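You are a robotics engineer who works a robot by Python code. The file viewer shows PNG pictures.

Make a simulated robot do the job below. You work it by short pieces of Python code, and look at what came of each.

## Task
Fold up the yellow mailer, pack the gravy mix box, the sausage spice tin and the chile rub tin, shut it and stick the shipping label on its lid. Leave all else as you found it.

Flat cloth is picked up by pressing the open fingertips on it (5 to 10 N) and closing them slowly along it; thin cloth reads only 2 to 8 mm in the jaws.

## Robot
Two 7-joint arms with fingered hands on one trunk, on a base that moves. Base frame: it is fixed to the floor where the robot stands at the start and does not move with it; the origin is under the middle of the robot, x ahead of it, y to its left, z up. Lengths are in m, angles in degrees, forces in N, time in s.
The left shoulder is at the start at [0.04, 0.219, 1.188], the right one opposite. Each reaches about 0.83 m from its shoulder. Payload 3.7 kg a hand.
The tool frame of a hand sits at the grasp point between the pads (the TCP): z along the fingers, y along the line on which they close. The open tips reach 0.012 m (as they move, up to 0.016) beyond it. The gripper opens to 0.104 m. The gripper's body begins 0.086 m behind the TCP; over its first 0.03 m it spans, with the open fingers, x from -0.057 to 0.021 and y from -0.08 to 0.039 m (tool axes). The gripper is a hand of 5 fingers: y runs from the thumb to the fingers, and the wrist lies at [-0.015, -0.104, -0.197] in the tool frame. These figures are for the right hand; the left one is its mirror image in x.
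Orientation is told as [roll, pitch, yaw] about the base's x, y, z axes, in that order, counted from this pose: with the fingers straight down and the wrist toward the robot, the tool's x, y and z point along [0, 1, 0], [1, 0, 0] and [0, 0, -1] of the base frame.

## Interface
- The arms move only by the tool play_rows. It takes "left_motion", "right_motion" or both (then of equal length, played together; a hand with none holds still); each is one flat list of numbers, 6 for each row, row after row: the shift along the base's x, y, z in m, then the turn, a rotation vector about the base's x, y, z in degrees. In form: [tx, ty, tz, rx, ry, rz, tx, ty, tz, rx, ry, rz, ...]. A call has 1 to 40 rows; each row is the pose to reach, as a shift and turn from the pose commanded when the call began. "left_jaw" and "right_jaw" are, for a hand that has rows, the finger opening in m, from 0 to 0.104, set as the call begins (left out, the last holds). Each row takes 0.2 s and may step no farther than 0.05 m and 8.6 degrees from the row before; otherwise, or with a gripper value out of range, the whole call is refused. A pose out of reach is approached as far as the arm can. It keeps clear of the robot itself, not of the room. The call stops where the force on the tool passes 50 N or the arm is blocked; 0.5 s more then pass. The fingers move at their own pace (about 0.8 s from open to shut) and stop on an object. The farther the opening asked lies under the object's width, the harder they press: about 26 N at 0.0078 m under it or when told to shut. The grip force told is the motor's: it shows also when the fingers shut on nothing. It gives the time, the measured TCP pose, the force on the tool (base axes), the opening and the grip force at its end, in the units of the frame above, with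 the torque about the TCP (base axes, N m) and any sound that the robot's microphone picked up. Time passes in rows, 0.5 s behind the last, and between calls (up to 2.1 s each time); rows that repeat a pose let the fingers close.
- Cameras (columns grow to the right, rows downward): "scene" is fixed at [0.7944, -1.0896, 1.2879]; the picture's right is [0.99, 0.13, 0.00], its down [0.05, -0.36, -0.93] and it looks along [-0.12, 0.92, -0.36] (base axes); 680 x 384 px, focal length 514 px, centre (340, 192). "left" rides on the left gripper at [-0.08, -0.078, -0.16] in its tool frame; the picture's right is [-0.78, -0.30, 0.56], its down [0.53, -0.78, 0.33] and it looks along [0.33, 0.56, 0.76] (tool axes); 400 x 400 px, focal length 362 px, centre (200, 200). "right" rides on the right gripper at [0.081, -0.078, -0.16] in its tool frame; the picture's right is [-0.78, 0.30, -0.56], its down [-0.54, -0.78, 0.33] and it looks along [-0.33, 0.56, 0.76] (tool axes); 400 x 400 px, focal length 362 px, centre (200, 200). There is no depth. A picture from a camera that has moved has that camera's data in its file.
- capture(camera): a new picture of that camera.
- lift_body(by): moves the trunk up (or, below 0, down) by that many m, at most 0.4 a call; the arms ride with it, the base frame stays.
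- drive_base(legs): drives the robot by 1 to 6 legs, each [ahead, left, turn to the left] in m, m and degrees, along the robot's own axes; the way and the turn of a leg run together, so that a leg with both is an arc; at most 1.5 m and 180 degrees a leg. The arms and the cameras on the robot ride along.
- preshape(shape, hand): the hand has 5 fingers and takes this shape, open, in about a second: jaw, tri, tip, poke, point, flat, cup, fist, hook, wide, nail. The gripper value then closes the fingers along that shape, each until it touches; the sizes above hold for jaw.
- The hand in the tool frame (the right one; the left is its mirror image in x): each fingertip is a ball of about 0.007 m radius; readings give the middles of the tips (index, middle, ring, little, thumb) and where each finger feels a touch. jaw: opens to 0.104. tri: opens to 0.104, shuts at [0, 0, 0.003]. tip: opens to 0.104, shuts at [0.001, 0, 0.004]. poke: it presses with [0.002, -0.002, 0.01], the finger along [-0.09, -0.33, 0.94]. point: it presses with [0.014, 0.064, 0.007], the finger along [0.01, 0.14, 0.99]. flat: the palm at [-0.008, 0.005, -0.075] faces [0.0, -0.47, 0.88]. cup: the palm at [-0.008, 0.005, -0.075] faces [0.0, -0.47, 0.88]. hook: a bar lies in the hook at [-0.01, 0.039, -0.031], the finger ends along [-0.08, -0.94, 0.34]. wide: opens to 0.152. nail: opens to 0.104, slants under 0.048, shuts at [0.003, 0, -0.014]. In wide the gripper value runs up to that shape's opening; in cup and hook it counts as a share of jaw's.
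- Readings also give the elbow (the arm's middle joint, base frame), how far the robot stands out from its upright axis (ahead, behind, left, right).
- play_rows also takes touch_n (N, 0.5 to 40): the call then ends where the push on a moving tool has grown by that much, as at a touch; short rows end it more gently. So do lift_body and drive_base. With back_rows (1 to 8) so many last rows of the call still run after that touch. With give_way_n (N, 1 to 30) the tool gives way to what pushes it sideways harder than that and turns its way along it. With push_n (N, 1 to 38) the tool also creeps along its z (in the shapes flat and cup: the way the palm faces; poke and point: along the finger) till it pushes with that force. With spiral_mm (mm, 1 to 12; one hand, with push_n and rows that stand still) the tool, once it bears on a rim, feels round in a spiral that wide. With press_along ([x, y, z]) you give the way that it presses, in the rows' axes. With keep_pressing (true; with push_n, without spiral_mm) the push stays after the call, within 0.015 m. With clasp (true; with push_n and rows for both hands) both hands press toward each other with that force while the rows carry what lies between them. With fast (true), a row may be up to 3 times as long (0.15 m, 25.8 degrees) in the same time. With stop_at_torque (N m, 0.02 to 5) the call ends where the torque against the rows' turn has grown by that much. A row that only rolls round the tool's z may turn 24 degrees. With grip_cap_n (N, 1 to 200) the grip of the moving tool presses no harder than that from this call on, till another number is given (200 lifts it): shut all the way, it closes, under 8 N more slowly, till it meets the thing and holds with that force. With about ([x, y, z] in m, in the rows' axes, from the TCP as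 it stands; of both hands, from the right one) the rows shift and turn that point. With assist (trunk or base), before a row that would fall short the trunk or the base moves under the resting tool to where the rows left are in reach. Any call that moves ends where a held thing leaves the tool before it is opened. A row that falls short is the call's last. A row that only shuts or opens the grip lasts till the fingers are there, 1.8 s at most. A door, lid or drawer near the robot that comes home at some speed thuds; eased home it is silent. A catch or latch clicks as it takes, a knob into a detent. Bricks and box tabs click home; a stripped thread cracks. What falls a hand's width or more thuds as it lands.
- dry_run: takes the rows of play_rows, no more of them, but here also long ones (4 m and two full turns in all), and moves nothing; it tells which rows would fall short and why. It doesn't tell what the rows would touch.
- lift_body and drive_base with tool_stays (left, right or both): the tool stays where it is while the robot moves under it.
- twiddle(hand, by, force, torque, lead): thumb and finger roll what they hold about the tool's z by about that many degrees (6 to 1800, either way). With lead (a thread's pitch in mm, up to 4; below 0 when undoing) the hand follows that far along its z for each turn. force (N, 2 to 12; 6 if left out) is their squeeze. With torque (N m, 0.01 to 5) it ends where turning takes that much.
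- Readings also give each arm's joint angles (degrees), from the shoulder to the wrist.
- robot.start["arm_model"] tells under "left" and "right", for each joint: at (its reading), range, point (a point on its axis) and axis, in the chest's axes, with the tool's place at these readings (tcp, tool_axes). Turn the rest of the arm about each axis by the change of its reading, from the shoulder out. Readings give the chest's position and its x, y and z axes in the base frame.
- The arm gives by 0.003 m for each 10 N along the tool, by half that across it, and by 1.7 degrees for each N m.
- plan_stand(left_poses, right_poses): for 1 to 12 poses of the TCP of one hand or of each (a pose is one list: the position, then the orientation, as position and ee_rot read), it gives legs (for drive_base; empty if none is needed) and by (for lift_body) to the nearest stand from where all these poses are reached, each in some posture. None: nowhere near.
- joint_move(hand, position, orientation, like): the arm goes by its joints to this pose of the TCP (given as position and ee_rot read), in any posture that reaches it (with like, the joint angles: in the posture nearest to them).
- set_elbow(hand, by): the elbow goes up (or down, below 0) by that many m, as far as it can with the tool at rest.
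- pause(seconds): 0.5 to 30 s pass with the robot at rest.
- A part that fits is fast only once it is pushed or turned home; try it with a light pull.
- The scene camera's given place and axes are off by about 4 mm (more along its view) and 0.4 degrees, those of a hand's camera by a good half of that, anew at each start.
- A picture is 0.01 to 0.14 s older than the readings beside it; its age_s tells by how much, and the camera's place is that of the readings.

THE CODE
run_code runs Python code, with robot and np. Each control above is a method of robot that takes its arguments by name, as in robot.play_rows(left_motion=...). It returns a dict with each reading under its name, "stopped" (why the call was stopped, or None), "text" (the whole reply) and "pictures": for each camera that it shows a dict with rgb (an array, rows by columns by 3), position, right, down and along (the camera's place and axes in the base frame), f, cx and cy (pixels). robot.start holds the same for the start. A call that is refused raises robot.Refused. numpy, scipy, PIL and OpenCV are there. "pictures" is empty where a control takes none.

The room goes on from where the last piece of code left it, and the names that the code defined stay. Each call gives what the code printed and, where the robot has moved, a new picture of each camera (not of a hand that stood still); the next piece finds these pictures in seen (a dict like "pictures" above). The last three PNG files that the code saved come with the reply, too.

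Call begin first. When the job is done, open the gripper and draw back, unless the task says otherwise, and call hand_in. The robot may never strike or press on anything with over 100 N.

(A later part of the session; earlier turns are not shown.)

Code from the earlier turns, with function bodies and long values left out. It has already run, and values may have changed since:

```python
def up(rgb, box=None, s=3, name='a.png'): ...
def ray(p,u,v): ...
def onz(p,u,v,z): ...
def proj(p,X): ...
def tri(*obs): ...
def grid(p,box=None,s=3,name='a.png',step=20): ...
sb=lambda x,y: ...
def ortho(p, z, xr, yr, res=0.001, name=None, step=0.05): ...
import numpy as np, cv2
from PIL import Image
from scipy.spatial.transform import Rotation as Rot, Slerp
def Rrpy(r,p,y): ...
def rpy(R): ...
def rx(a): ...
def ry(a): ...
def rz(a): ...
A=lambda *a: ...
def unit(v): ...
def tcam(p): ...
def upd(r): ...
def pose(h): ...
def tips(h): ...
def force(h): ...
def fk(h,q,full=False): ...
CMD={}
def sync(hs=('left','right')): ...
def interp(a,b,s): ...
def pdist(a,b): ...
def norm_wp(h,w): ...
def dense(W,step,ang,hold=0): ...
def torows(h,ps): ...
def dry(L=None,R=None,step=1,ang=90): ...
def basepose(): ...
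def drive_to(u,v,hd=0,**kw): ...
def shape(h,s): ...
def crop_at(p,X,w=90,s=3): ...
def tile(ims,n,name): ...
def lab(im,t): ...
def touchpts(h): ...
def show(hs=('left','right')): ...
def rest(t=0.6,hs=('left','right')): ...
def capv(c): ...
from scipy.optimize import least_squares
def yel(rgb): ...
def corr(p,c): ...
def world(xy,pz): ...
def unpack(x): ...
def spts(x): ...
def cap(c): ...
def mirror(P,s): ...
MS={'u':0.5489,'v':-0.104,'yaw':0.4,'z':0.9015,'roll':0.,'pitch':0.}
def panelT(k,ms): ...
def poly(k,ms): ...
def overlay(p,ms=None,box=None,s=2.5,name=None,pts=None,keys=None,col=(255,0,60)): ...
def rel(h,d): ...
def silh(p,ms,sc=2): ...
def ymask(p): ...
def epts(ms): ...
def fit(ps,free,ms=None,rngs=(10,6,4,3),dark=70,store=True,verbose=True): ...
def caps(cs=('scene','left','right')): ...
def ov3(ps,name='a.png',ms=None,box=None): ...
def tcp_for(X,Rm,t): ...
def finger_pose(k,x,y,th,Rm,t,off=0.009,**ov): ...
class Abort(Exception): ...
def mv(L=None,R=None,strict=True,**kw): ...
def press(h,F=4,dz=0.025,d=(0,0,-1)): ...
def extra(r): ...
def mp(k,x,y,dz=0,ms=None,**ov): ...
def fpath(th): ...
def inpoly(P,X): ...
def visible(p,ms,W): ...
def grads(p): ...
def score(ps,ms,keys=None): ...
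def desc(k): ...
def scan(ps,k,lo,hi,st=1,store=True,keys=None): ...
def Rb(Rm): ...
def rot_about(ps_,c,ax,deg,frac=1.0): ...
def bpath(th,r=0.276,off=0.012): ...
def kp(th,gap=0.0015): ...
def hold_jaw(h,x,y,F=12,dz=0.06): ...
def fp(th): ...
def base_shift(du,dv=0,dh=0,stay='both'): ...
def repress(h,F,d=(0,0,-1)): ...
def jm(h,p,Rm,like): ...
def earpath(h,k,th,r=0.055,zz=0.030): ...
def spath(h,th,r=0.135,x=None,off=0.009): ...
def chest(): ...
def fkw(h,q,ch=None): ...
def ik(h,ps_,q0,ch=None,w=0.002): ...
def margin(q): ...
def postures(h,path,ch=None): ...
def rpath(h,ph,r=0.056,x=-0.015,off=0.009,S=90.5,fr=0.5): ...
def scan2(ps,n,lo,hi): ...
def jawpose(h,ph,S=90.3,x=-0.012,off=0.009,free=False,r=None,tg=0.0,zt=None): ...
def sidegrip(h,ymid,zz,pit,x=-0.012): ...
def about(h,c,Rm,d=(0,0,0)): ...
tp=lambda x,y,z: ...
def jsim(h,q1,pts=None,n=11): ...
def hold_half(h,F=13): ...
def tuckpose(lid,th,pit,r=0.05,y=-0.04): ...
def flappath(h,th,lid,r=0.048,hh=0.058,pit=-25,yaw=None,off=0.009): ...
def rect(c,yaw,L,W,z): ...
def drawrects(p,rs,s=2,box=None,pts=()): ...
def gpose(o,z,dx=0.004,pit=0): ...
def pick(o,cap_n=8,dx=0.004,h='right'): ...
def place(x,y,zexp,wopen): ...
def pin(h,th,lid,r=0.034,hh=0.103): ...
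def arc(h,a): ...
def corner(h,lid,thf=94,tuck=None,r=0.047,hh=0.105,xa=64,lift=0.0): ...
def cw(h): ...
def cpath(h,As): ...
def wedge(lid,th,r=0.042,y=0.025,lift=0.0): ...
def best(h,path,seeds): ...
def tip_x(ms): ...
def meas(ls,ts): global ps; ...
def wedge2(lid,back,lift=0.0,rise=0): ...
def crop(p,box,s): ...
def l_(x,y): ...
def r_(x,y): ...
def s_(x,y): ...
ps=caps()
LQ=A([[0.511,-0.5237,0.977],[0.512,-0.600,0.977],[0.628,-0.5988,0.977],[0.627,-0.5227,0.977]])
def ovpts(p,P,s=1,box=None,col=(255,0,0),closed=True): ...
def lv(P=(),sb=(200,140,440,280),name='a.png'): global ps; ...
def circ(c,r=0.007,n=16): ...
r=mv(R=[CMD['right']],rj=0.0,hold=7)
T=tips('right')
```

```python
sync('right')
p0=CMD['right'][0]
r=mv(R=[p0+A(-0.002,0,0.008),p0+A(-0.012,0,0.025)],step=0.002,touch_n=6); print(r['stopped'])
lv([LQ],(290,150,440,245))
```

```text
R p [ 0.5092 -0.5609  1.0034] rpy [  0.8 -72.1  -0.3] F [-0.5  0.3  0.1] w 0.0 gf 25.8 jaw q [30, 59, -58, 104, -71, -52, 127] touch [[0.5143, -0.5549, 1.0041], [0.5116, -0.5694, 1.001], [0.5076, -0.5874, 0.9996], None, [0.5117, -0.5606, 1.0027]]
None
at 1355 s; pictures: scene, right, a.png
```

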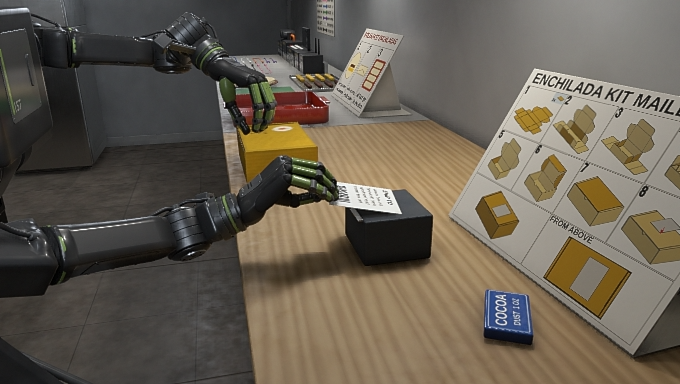

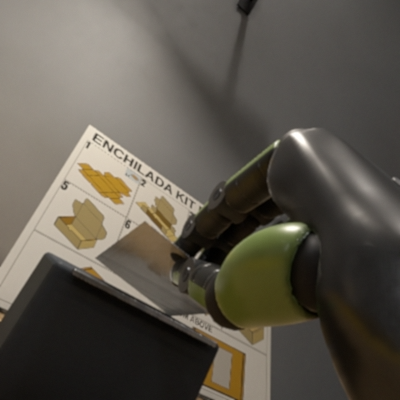

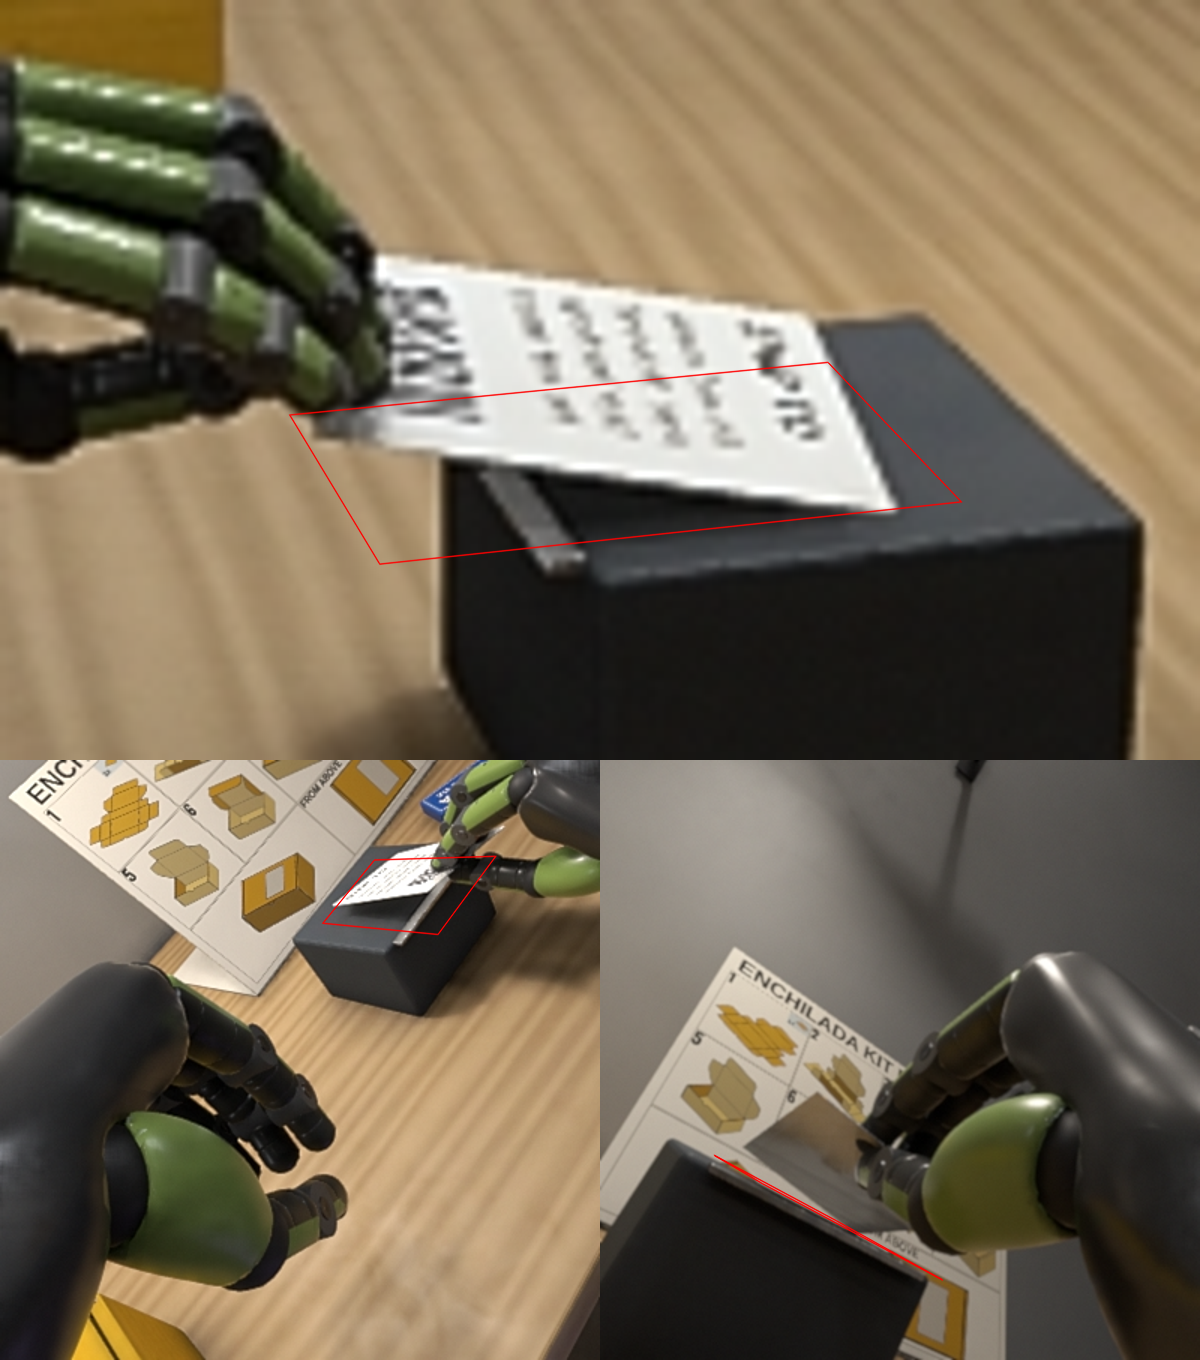

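```python
sync('right')
p0=CMD['right'][0]
mv(R=[p0+A(-0.005,0,0.05)],step=0.004)
lv([],(270,120,440,235))
```

```text
R p [ 0.5054 -0.5606  1.0527] rpy [  0.8 -72.1  -0.4] F [-1.4 -0.6  0.1] w 0.0 gf 26.1 jaw q [33, 63, -55, 112, -62, -50, 119] touch [[0.5101, -0.5539, 1.0534], [0.5081, -0.5707, 1.0499], [0.5049, -0.5867, 1.0485], None, [0.5075, -0.5606, 1.0522]]
at 1358 s; pictures: scene, right, a.png
```

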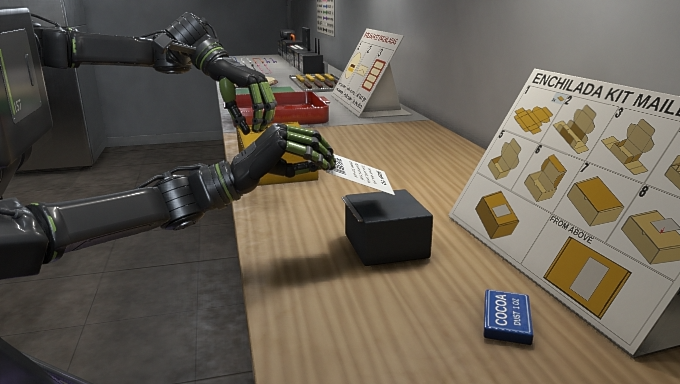

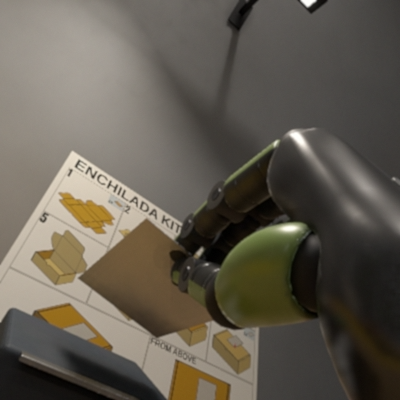

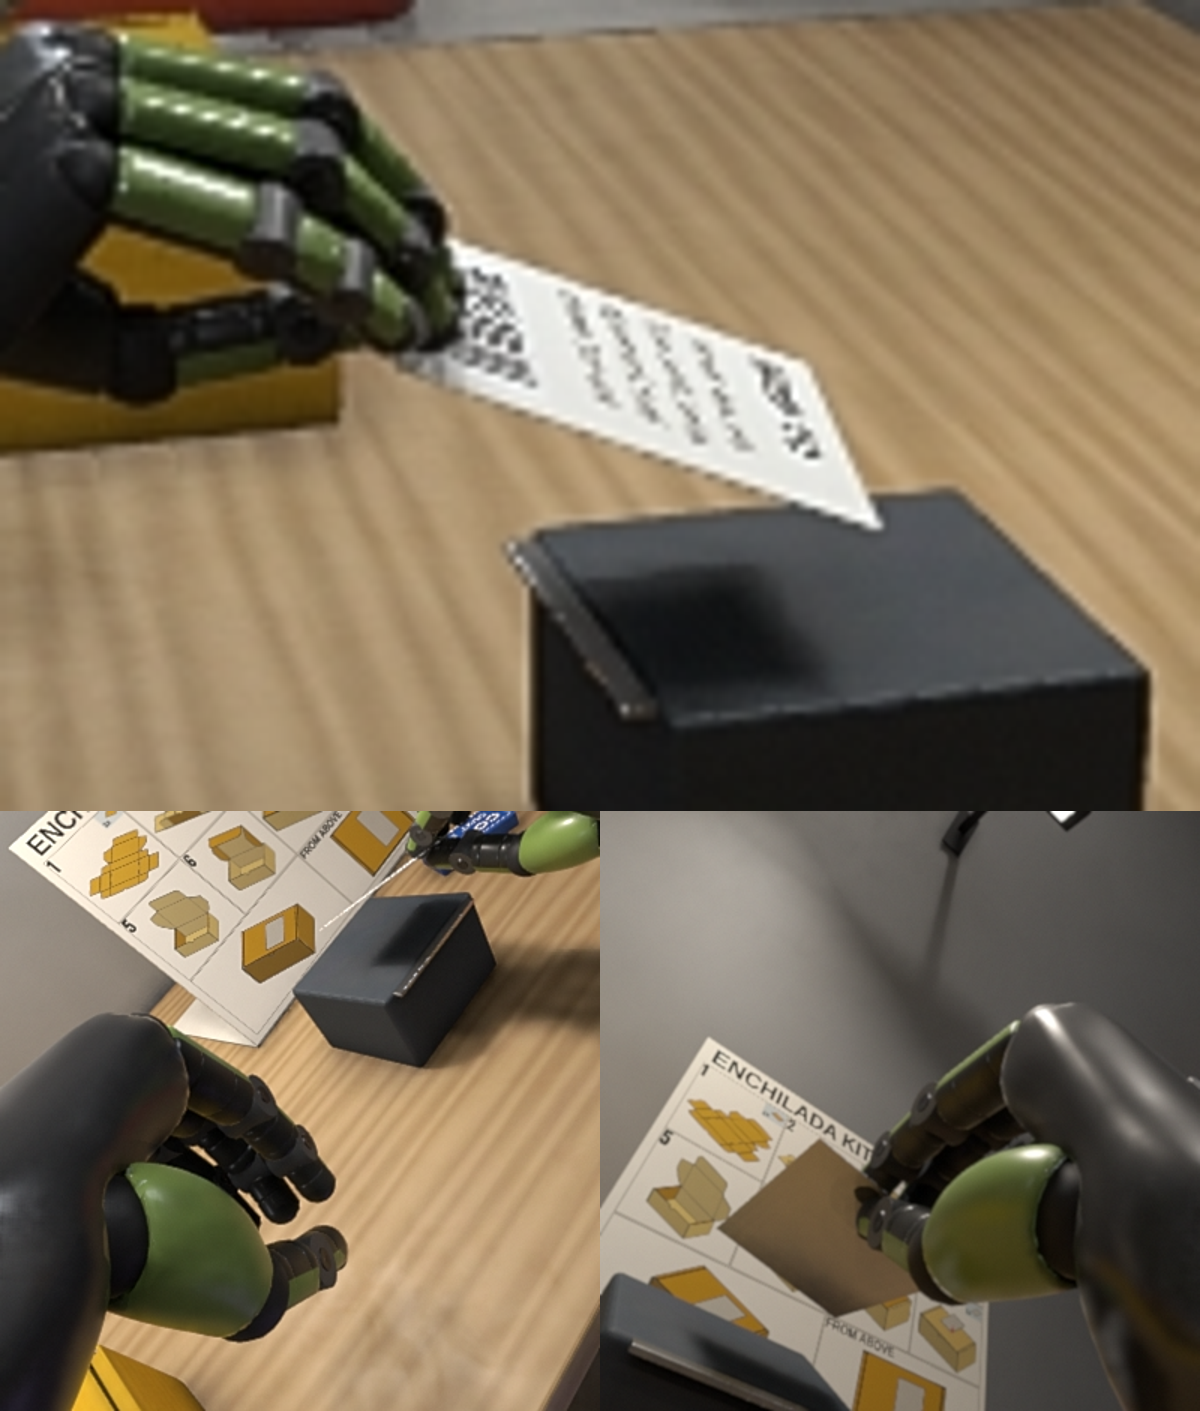

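```python
LW,LL=0.076,0.116
LC=A([[-LL/2,LW/2,0],[-LL/2,-LW/2,0],[LL/2,-LW/2,0],[LL/2,LW/2,0]])  # nearL, nearR, farR, farL
def labfit(obs,x0,extra_res=None):
    def f(x):
        P=x[:3]+LC@Rot.from_euler('xyz',x[3:],degrees=True).as_matrix().T
        r=[w*(proj(p,P[i])-A(uv)) for p,i,uv,w in obs]
        r=np.concatenate(r)
        if extra_res: r=np.r_[r,extra_res(x[:3],Rot.from_euler('xyz',x[3:],degrees=True).as_matrix())]
        return r
    s=least_squares(f,A(x0),x_scale=[.001]*3+[1]*3)
    print('lab',s.x.round(4),'res',s.fun.round(1))
    return s.x[:3],Rot.from_euler('xyz',s.x[3:],degrees=True).as_matrix()
S,Lc,Rc=ps
k=1200/170
off=A(2.0,-1.5)  # scene picture offset seen on the label earlier (px)
obs=[(Rc,0,((822-600)/1.5,(1138-811)/1.5),1),(Rc,3,(120/1.5,(1228-811)/1.5),1),(Rc,2,(236/1.5,(1315-811)/1.5),1),
     (S,3,A(270+806/k,120+361/k)-off,.7),(S,2,A(270+885/k,120+531/k)-off,.7),(Lc,3,(320/1.5,(930-811)/1.5),.7)]
pin=A(0.5075,-0.5606,1.0522)
c,Rl=labfit(obs,[0.55,-0.56,1.03,5,24,0],lambda c,Rl:[(pin-c)@Rl[:,2]*1000])
pT,RTool=pose('right')
LT=(RTool.T@(c-pT),RTool.T@Rl); print(LT, 'pin in label',Rl.T@(pin-c))
def labpose(pp=None):
    p,Rm=pp or pose('right'); return p+Rm@LT[0],Rm@LT[1]
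def labq(pp=None):
    c,Rl=labpose(pp); return c+LC@Rl.T
lv([labq()],(270,120,440,235))
```

```text
lab [ 0.549  -0.5638  1.0346  8.7644 21.8037 -2.0596] res [ 0.4 -0.2 -1.7 -0.7  1.5  0.6  0.9  1.   0.5  0.2 -0.9 -0.5  0.7]
(array([-0.0035, -0.0038,  0.0471]), array([[-0.0408,  0.9856, -0.1638],
       [-0.0682,  0.1608,  0.9846],
       [ 0.9968,  0.0514,  0.0607]])) pin in label [-0.0452  0.0018  0.0007]
at 1358 s; pictures: a.png
```

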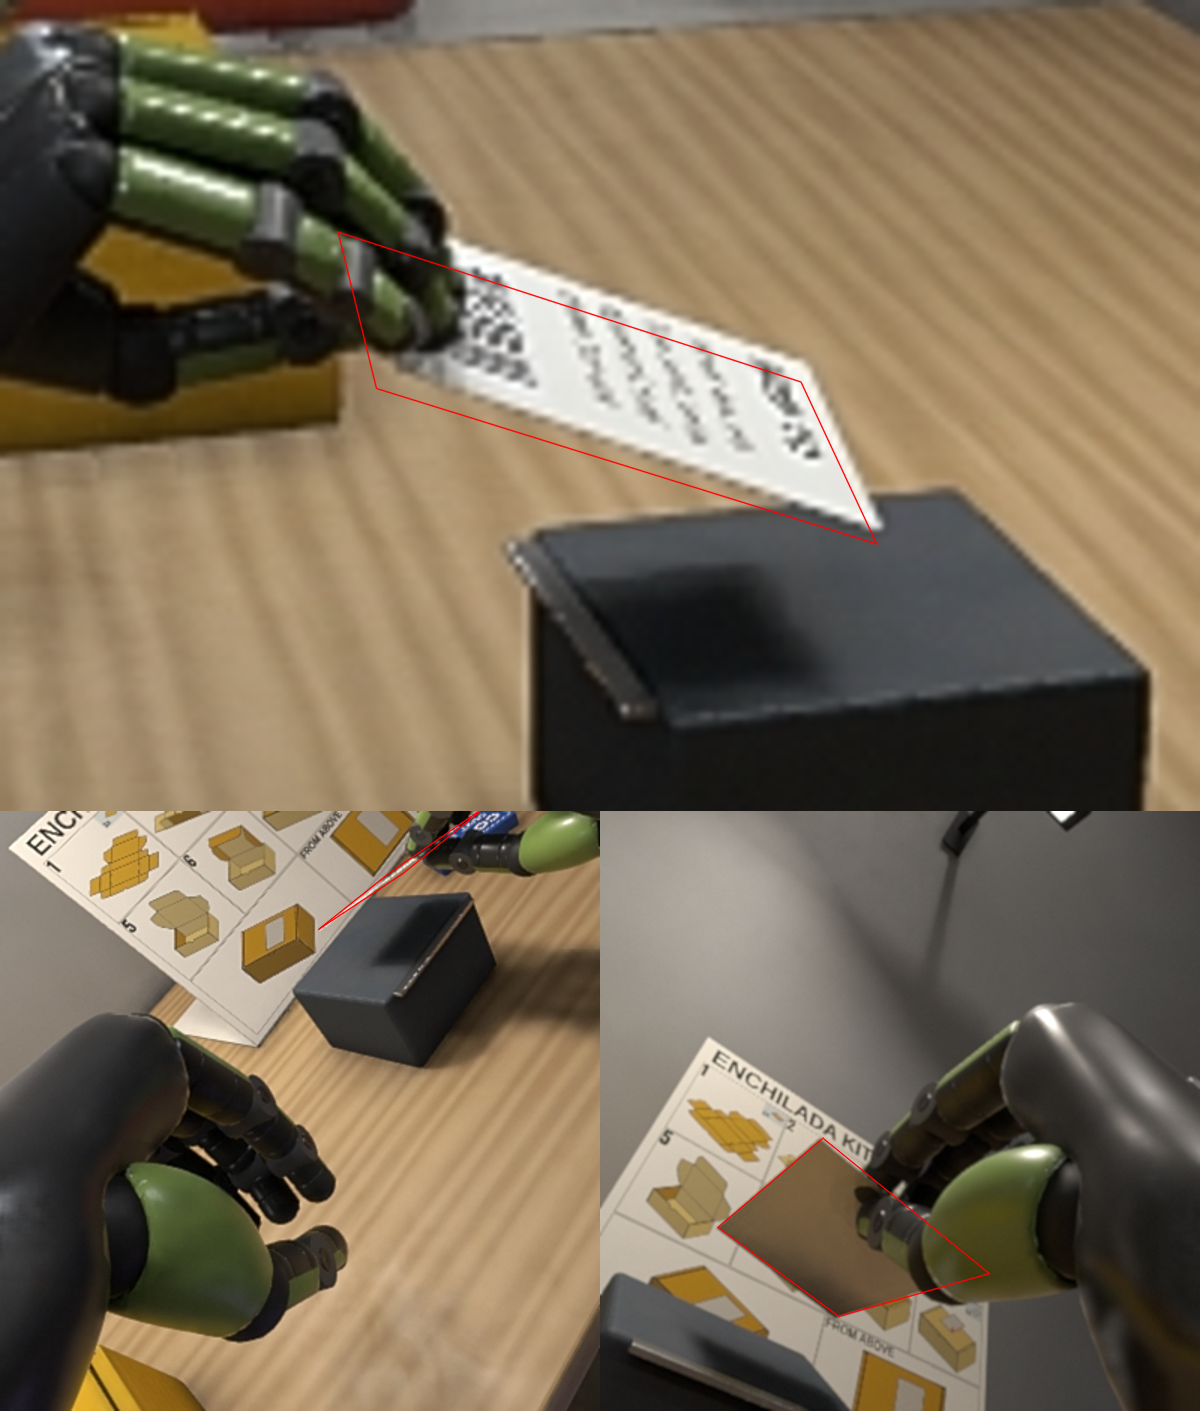

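```python
mv(R=[A(0.44,-0.56,1.10)],step=0.01)
mv(L=[(A(0.43,-0.12,1.14),Rrpy(0,-15,-35))])
shape('left','poke')
drive_to(-0.08,-0.08,0)
show(('left','right'))
print(tips('left'))
lv([labq()],(180,60,380,200))
```

```text
R p [ 0.4403 -0.5596  1.1009] rpy [  0.8 -72.1  -0.3] F [ 0.  -1.1 -0.8] w 0.0 gf 26.1 jaw q [31, 75, -54, 129, -54, -58, 115] touch [[0.445, -0.5523, 1.1015], [0.4425, -0.5698, 1.0986], [0.4383, -0.5854, 1.0971], None, [0.4415, -0.5595, 1.1]]
L p [ 0.4301 -0.1199  1.1419] rpy [ -0.3 -15.1 -35. ] F [-0.5 -0.5  0.2] w 0.0099 gf 0.1 jaw q [88, 56, -66, 113, 78, -63, 25] touch None
left poke []
base (array([-0.0819, -0.0794,  0.    ]), 0.5) None []
L p [0.4264 0.0741 1.1397] rpy [ -0.1 -14.9 -34.8] F [-0.4  0.6  0.4] w 0.0 gf 0.0 poke q [88, 56, -66, 114, 77, -63, 25] touch None
R p [ 0.4404 -0.3657  1.1011] rpy [  0.5 -72.1   0.3] F [-0.4  0.6  0. ] w 0.0 gf 25.6 jaw q [31, 75, -54, 128, -54, -58, 115] touch [[0.4448, -0.3582, 1.1023], [0.4429, -0.3758, 1.0995], [0.4391, -0.3917, 1.0977], None, [0.442, -0.3658, 1.1005]]
[[0.4246 0.0722 1.1375]
 [0.4187 0.0907 1.1848]
 [0.4237 0.107  1.191 ]
 [0.4282 0.1186 1.1975]
 [0.4119 0.0776 1.1782]]
at 1366 s; pictures: scene, right, left, a.png
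```

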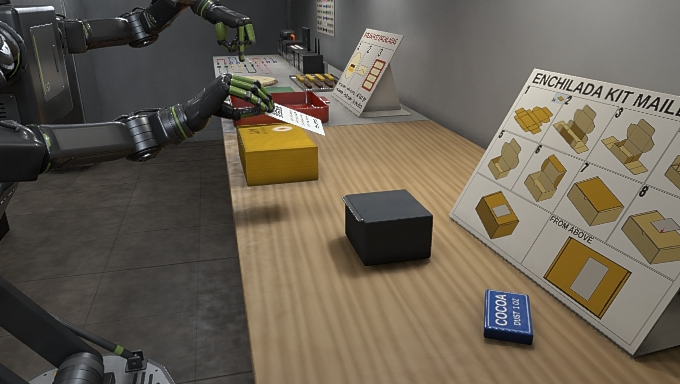

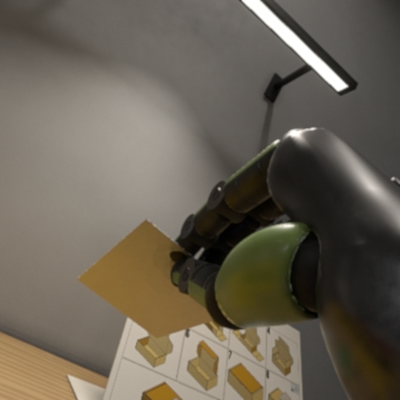

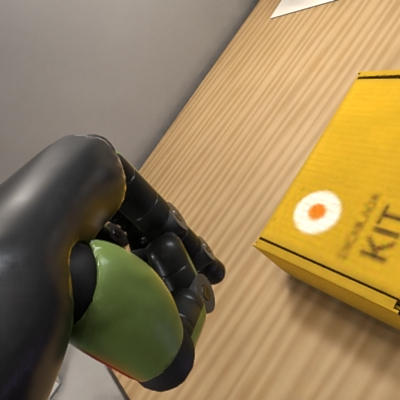

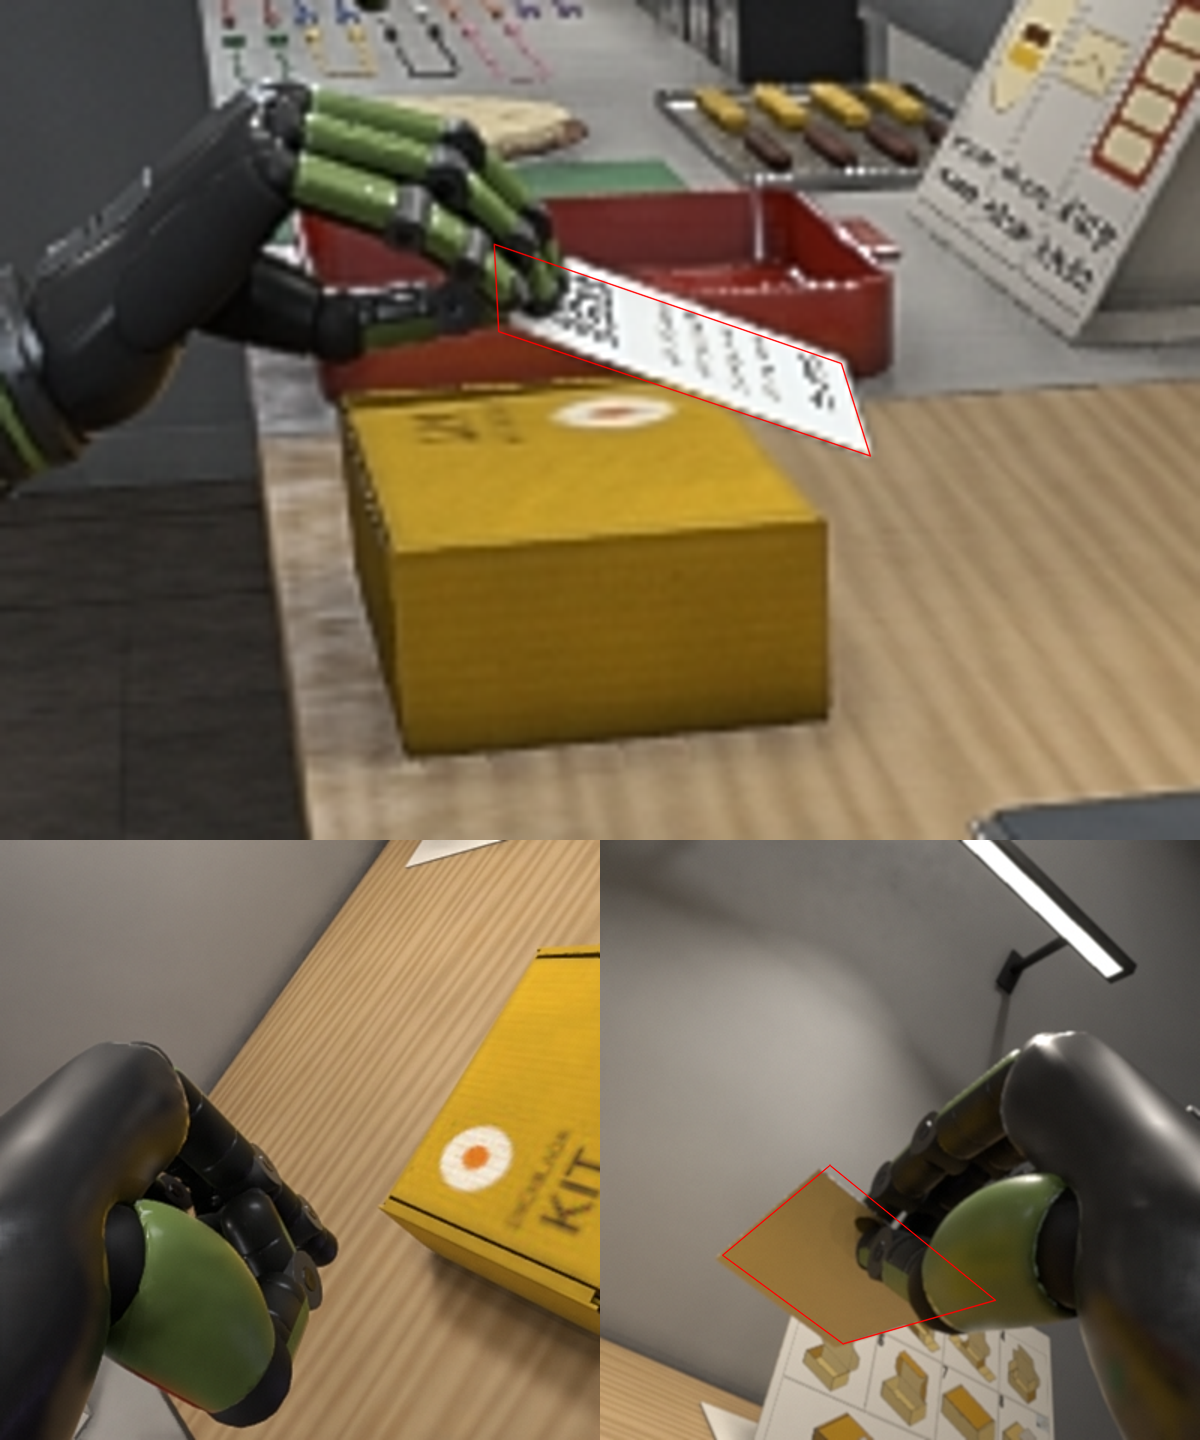

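```python
mv(L=[(A(0.47,0.0,1.15),Rrpy(0,0,-35))])
ps=caps()
fit(ps[:2],['u','v','yaw'],dark=0,store=False)
fit(ps[1:2],['u','v','yaw'],dark=0)
def boxpt(x,y,z=0.979): return A(MS['u'],MS['v'],0)+rz(MS['yaw'])@A(x,y,z)
TQ=A([boxpt(x,y-0.0207) for x,y,_ in LC])
BQ=A([boxpt(x,y) for x,y in((-.0785,.1205),(-.0785,-.1205),(.0785,-.1205),(.0785,.1205))])
Image.fromarray(ovpts(ps[1],[TQ,BQ],3)).save('a.png')
```

```text
L p [0.4692 0.0005 1.1532] rpy [ -0.   -0.1 -34.9] F [ 0.2 -0.3  0.4] w 0.0 gf 0.0 poke q [97, 31, -70, 89, 81, -79, 22] touch None
fit {'u': 0.4762, 'v': -0.0941, 'yaw': 1.4} n [281, 97] med 0.28
fit {'u': 0.4762, 'v': -0.0942, 'yaw': 1.3} n [96] med 0.17
at 1367 s; pictures: scene, left, a.png
```

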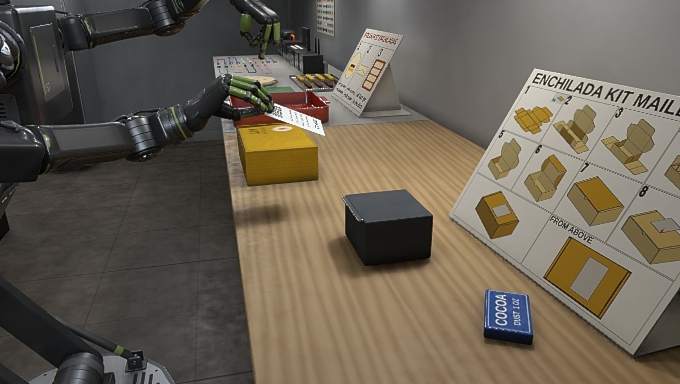

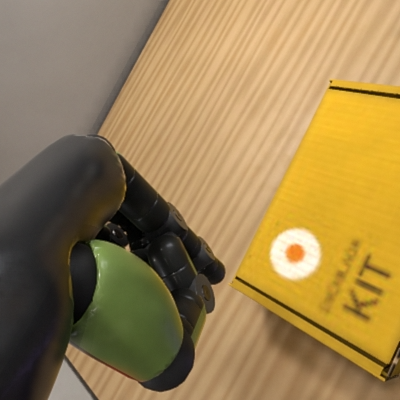

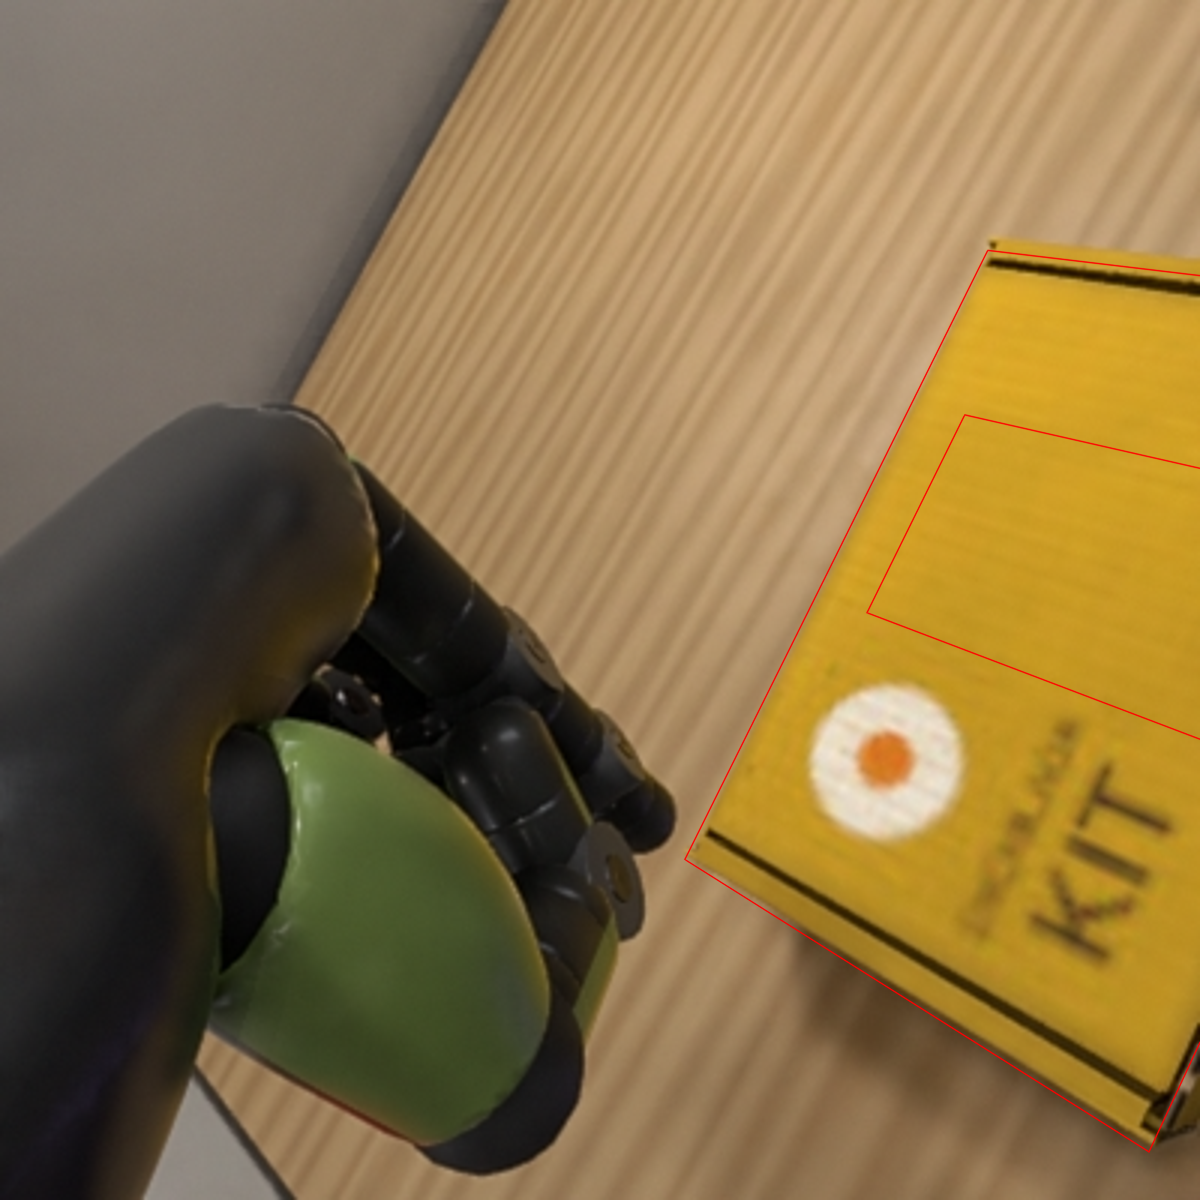

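```python
MS['v']=-0.0975
TQ=A([boxpt(x,y-0.0207) for x,y,_ in LC])
FE=boxpt(LL/2,-0.0207,0.980)   # far edge middle on the lid
def tool_for_label(fe,slope,yaw=None):
    Rl=rz(MS['yaw'] if yaw is None else yaw)@ry(slope); c=A(fe)-Rl@A(LL/2,0,0)
    Rm=Rl@LT[1].T; return c-Rm@LT[0],Rm
PH=tool_for_label(FE+A(0,0,0.02),27); print(PH[0],rpy(PH[1]))
P1=(PH[0]+A(0,0,0.04),PH[1])
W=[(A(0.44,-0.25,1.10),PH[1]),P1,PH]
r=dry(R=W+[(PH[0]-A(0,0,0.045),PH[1])])
if 'every row' in r['text']:
    mv(R=W[:2],step=0.015,ang=3); mv(R=W[2:],step=0.008)
    mv(L=[(A(0.50,-0.02,1.11),Rrpy(0,0,-55))])
lv([labq(),TQ],(180,60,380,200))
```

```text
[ 0.4409 -0.1173  1.0481] [-17.7315 -65.2674  23.8962]
every row is in reach
right fingertips at the last pose, as now bent (base frame): [[0.455, 0.056, 1.005], [0.462, 0.041, 1.006], [0.467, 0.025, 1.007], [0.464, 0.007, 1.014], [0.454, 0.048, 0.998]]
R p [ 0.4411 -0.1189  1.089 ] rpy [-18.3 -65.2  24.5] F [ 0.6 -0.8  0.8] w 0.0 gf 26.1 jaw q [44, 31, -68, 126, -43, -70, 68] touch [[0.4442, -0.1118, 1.0877], [0.444, -0.1288, 1.0875], [0.442, -0.1454, 1.0886], None, [0.4431, -0.1187, 1.0871]]
R p [ 0.4409 -0.1177  1.0473] rpy [-18.4 -65.3  24.4] F [ 0.  -0.8  0.1] w 0.0 gf 25.5 jaw q [40, 32, -70, 122, -50, -67, 75] touch [[0.4438, -0.111, 1.0455], [0.445, -0.1283, 1.0463], [0.4406, -0.1439, 1.0482], None, [0.4432, -0.118, 1.0452]]
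L p [ 0.501  -0.023   1.1095] rpy [  0.    0.  -55.3] F [ 0.2  1.1 -0.4] w 0.0 gf 0.0 poke q [90, 25, -68, 75, 89, -74, -7] touch None
at 1374 s; pictures: scene, right, left, a.png
```

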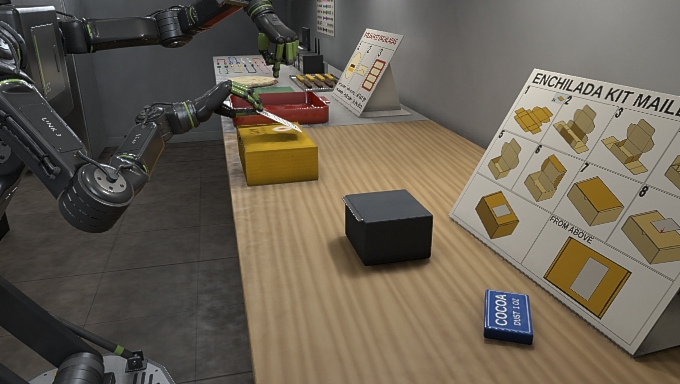

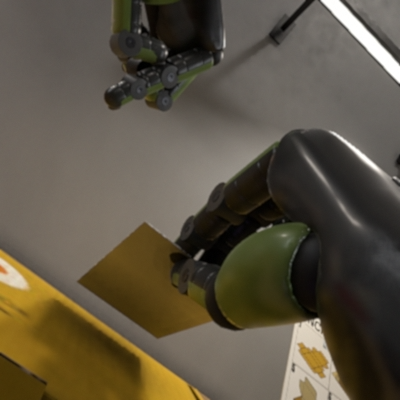

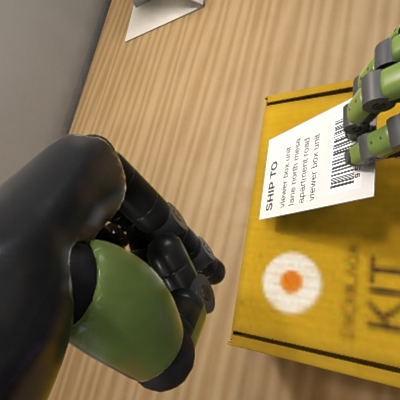

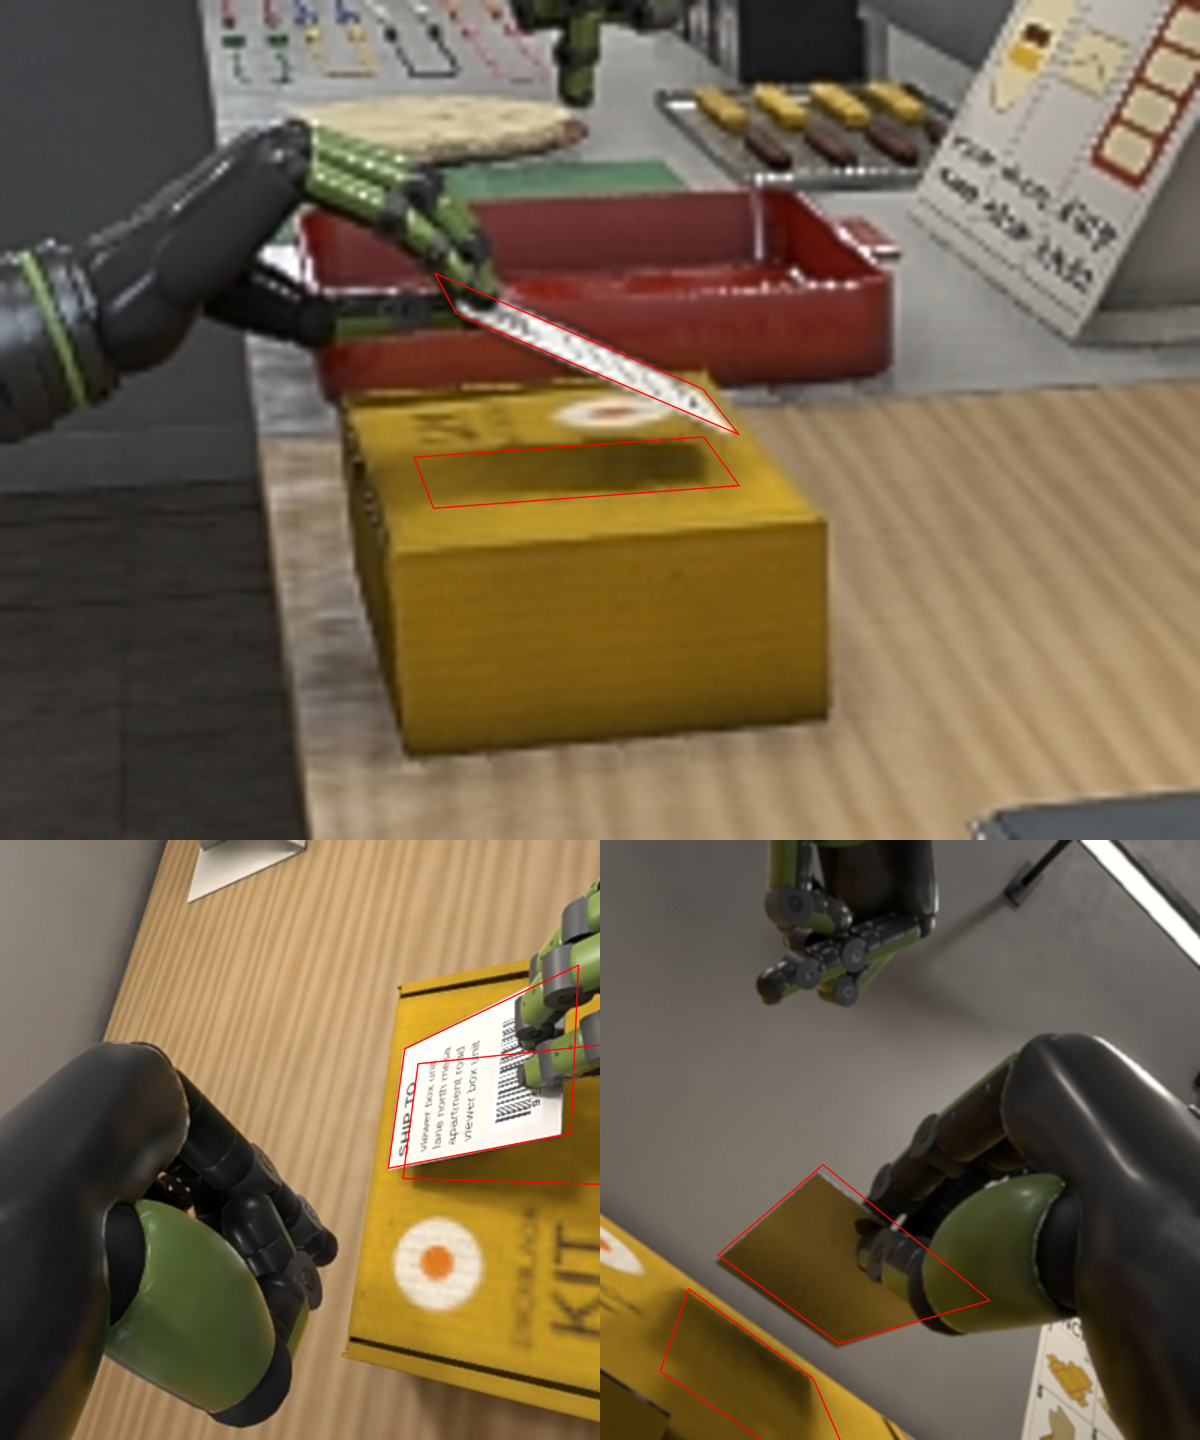

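```python
PC=tool_for_label(FE+A(0,0,0.0),27)
r=mv(R=[PC],step=0.002,touch_n=4); print(r['stopped'])
if not r['stopped']:
    pinT=PC[1].T@(FE+rz(MS['yaw'])@ry(27)@A(-0.103,0,0)-PC[0])
    W=[]
    for s,hs in ((24,26.3),(21,25.5),(18,24.8),(16,24.3)):
        Rm=tool_for_label(FE,hs)[1]; X=FE+rz(MS['yaw'])@ry(s)@A(-0.103,0,0)
        W.append((X-Rm@pinT,Rm))
    r=mv(R=W,step=0.002,touch_n=4); print(r['stopped'])
print(tips('right'))
EQ=(FE+(LC-A(LL/2,0,0))@(rz(MS['yaw'])@ry(16)).T)
lv([EQ,TQ],(200,80,340,180))
```

```text
R p [ 0.4405 -0.1179  1.027 ] rpy [-18.3 -65.4  24.5] F [-0.3  0.1  0.3] w 0.0 gf 25.9 jaw q [38, 32, -72, 120, -54, -67, 78] touch [[0.4437, -0.1108, 1.0252], [0.4436, -0.1284, 1.0255], [0.4438, -0.1445, 1.0264], None, [0.4413, -0.1189, 1.0249]]
None
R p [ 0.4339 -0.1188  1.0093] rpy [-20.3 -67.4  26.2] F [-0.   0.5  0.9] w 0.0 gf 26.4 jaw q [36, 32, -73, 117, -61, -66, 83] touch [[0.4369, -0.1116, 1.0072], [0.438, -0.1288, 1.0073], [0.4356, -0.1451, 1.0087], None, [0.4354, -0.1188, 1.0075]]
None
[[ 0.4381 -0.1126  1.0113]
 [ 0.4391 -0.1287  1.0137]
 [ 0.4377 -0.1459  1.0141]
 [ 0.4286 -0.1602  1.0206]
 [ 0.4343 -0.1197  1.0048]]
at 1379 s; pictures: scene, right, a.png
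```

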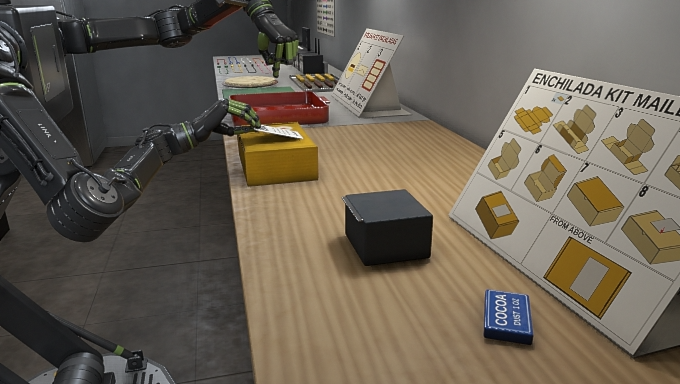

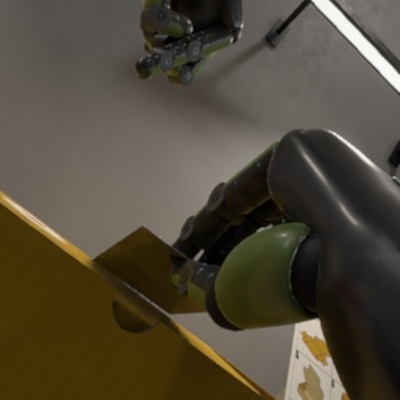

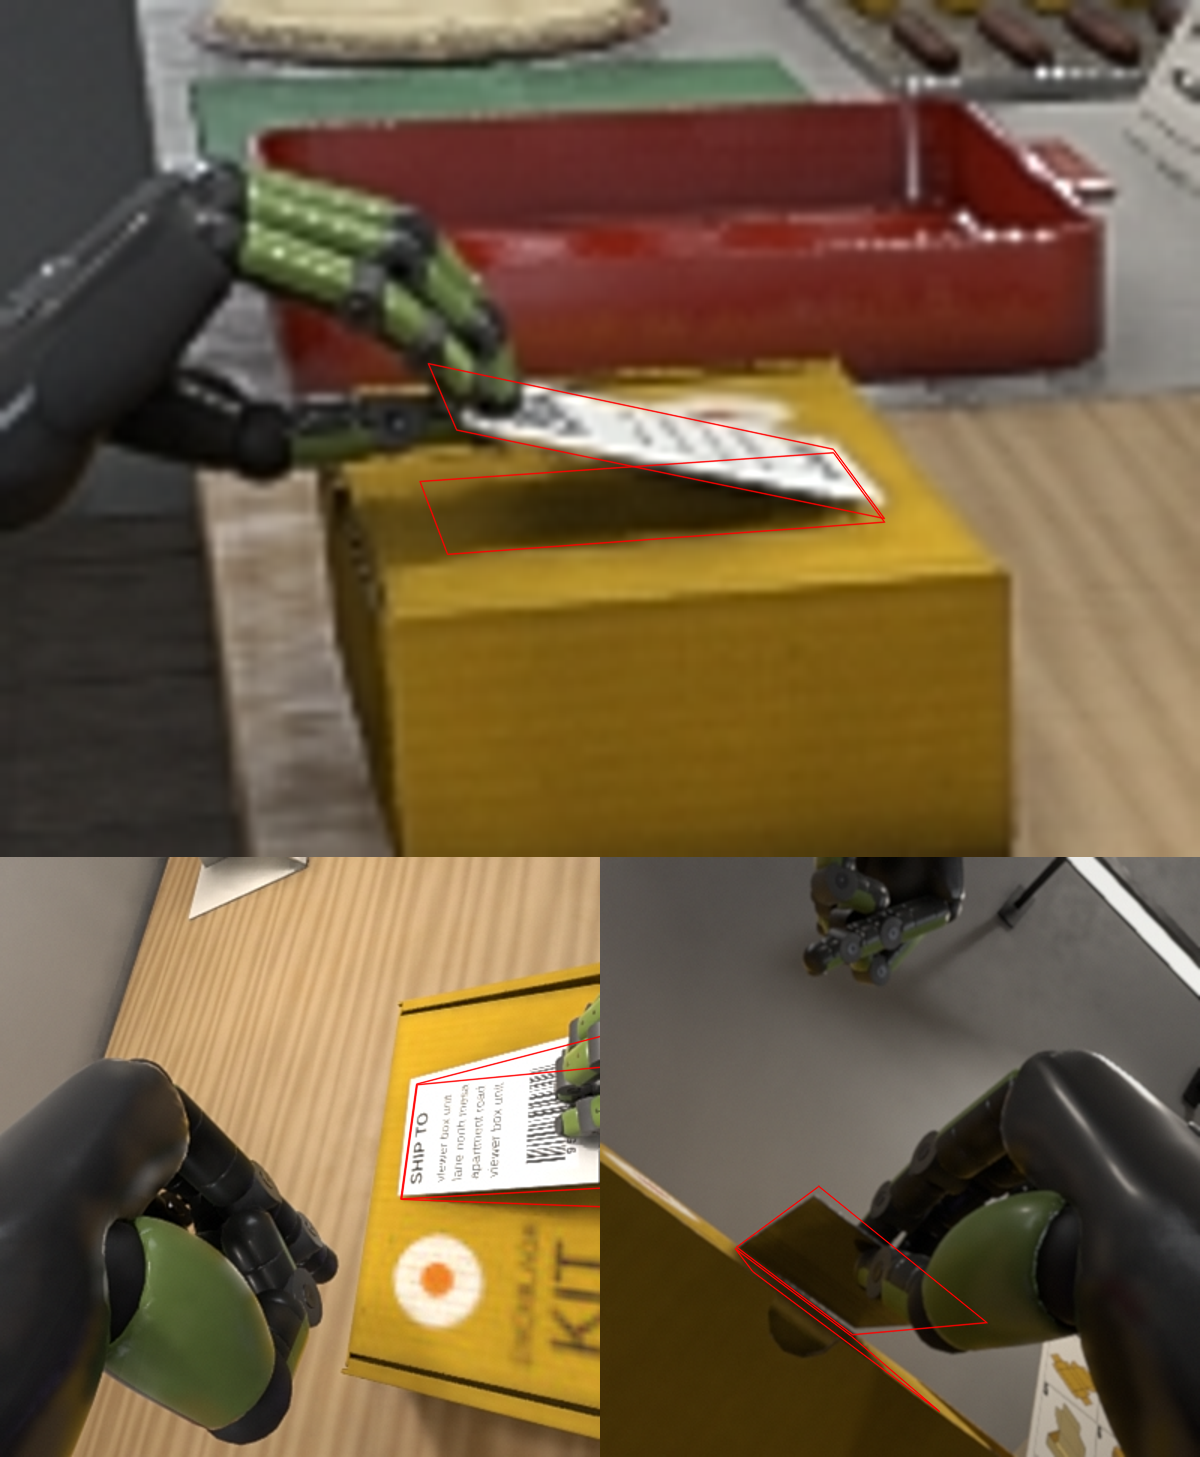

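```python
fr=[np.asarray(cap('scene')['rgb']).astype(float) for i in range(3)]
a=Image.fromarray(np.mean(fr,0).astype(np.uint8)).crop((225,110,335,195)).resize((1100,850),Image.BICUBIC)
a.save('a.png')
p=cap('right'); im=np.asarray(p['rgb']).astype(float); im=(255*(im/255)**0.6).astype(np.uint8)
Image.fromarray(im).crop((0,170,290,400)).resize((1160,920),Image.BICUBIC).save('b.png')
print(p['position'])
```

```text
[ 0.2477 -0.0649  0.9845]
at 1379 s; pictures: a.png, b.png
```

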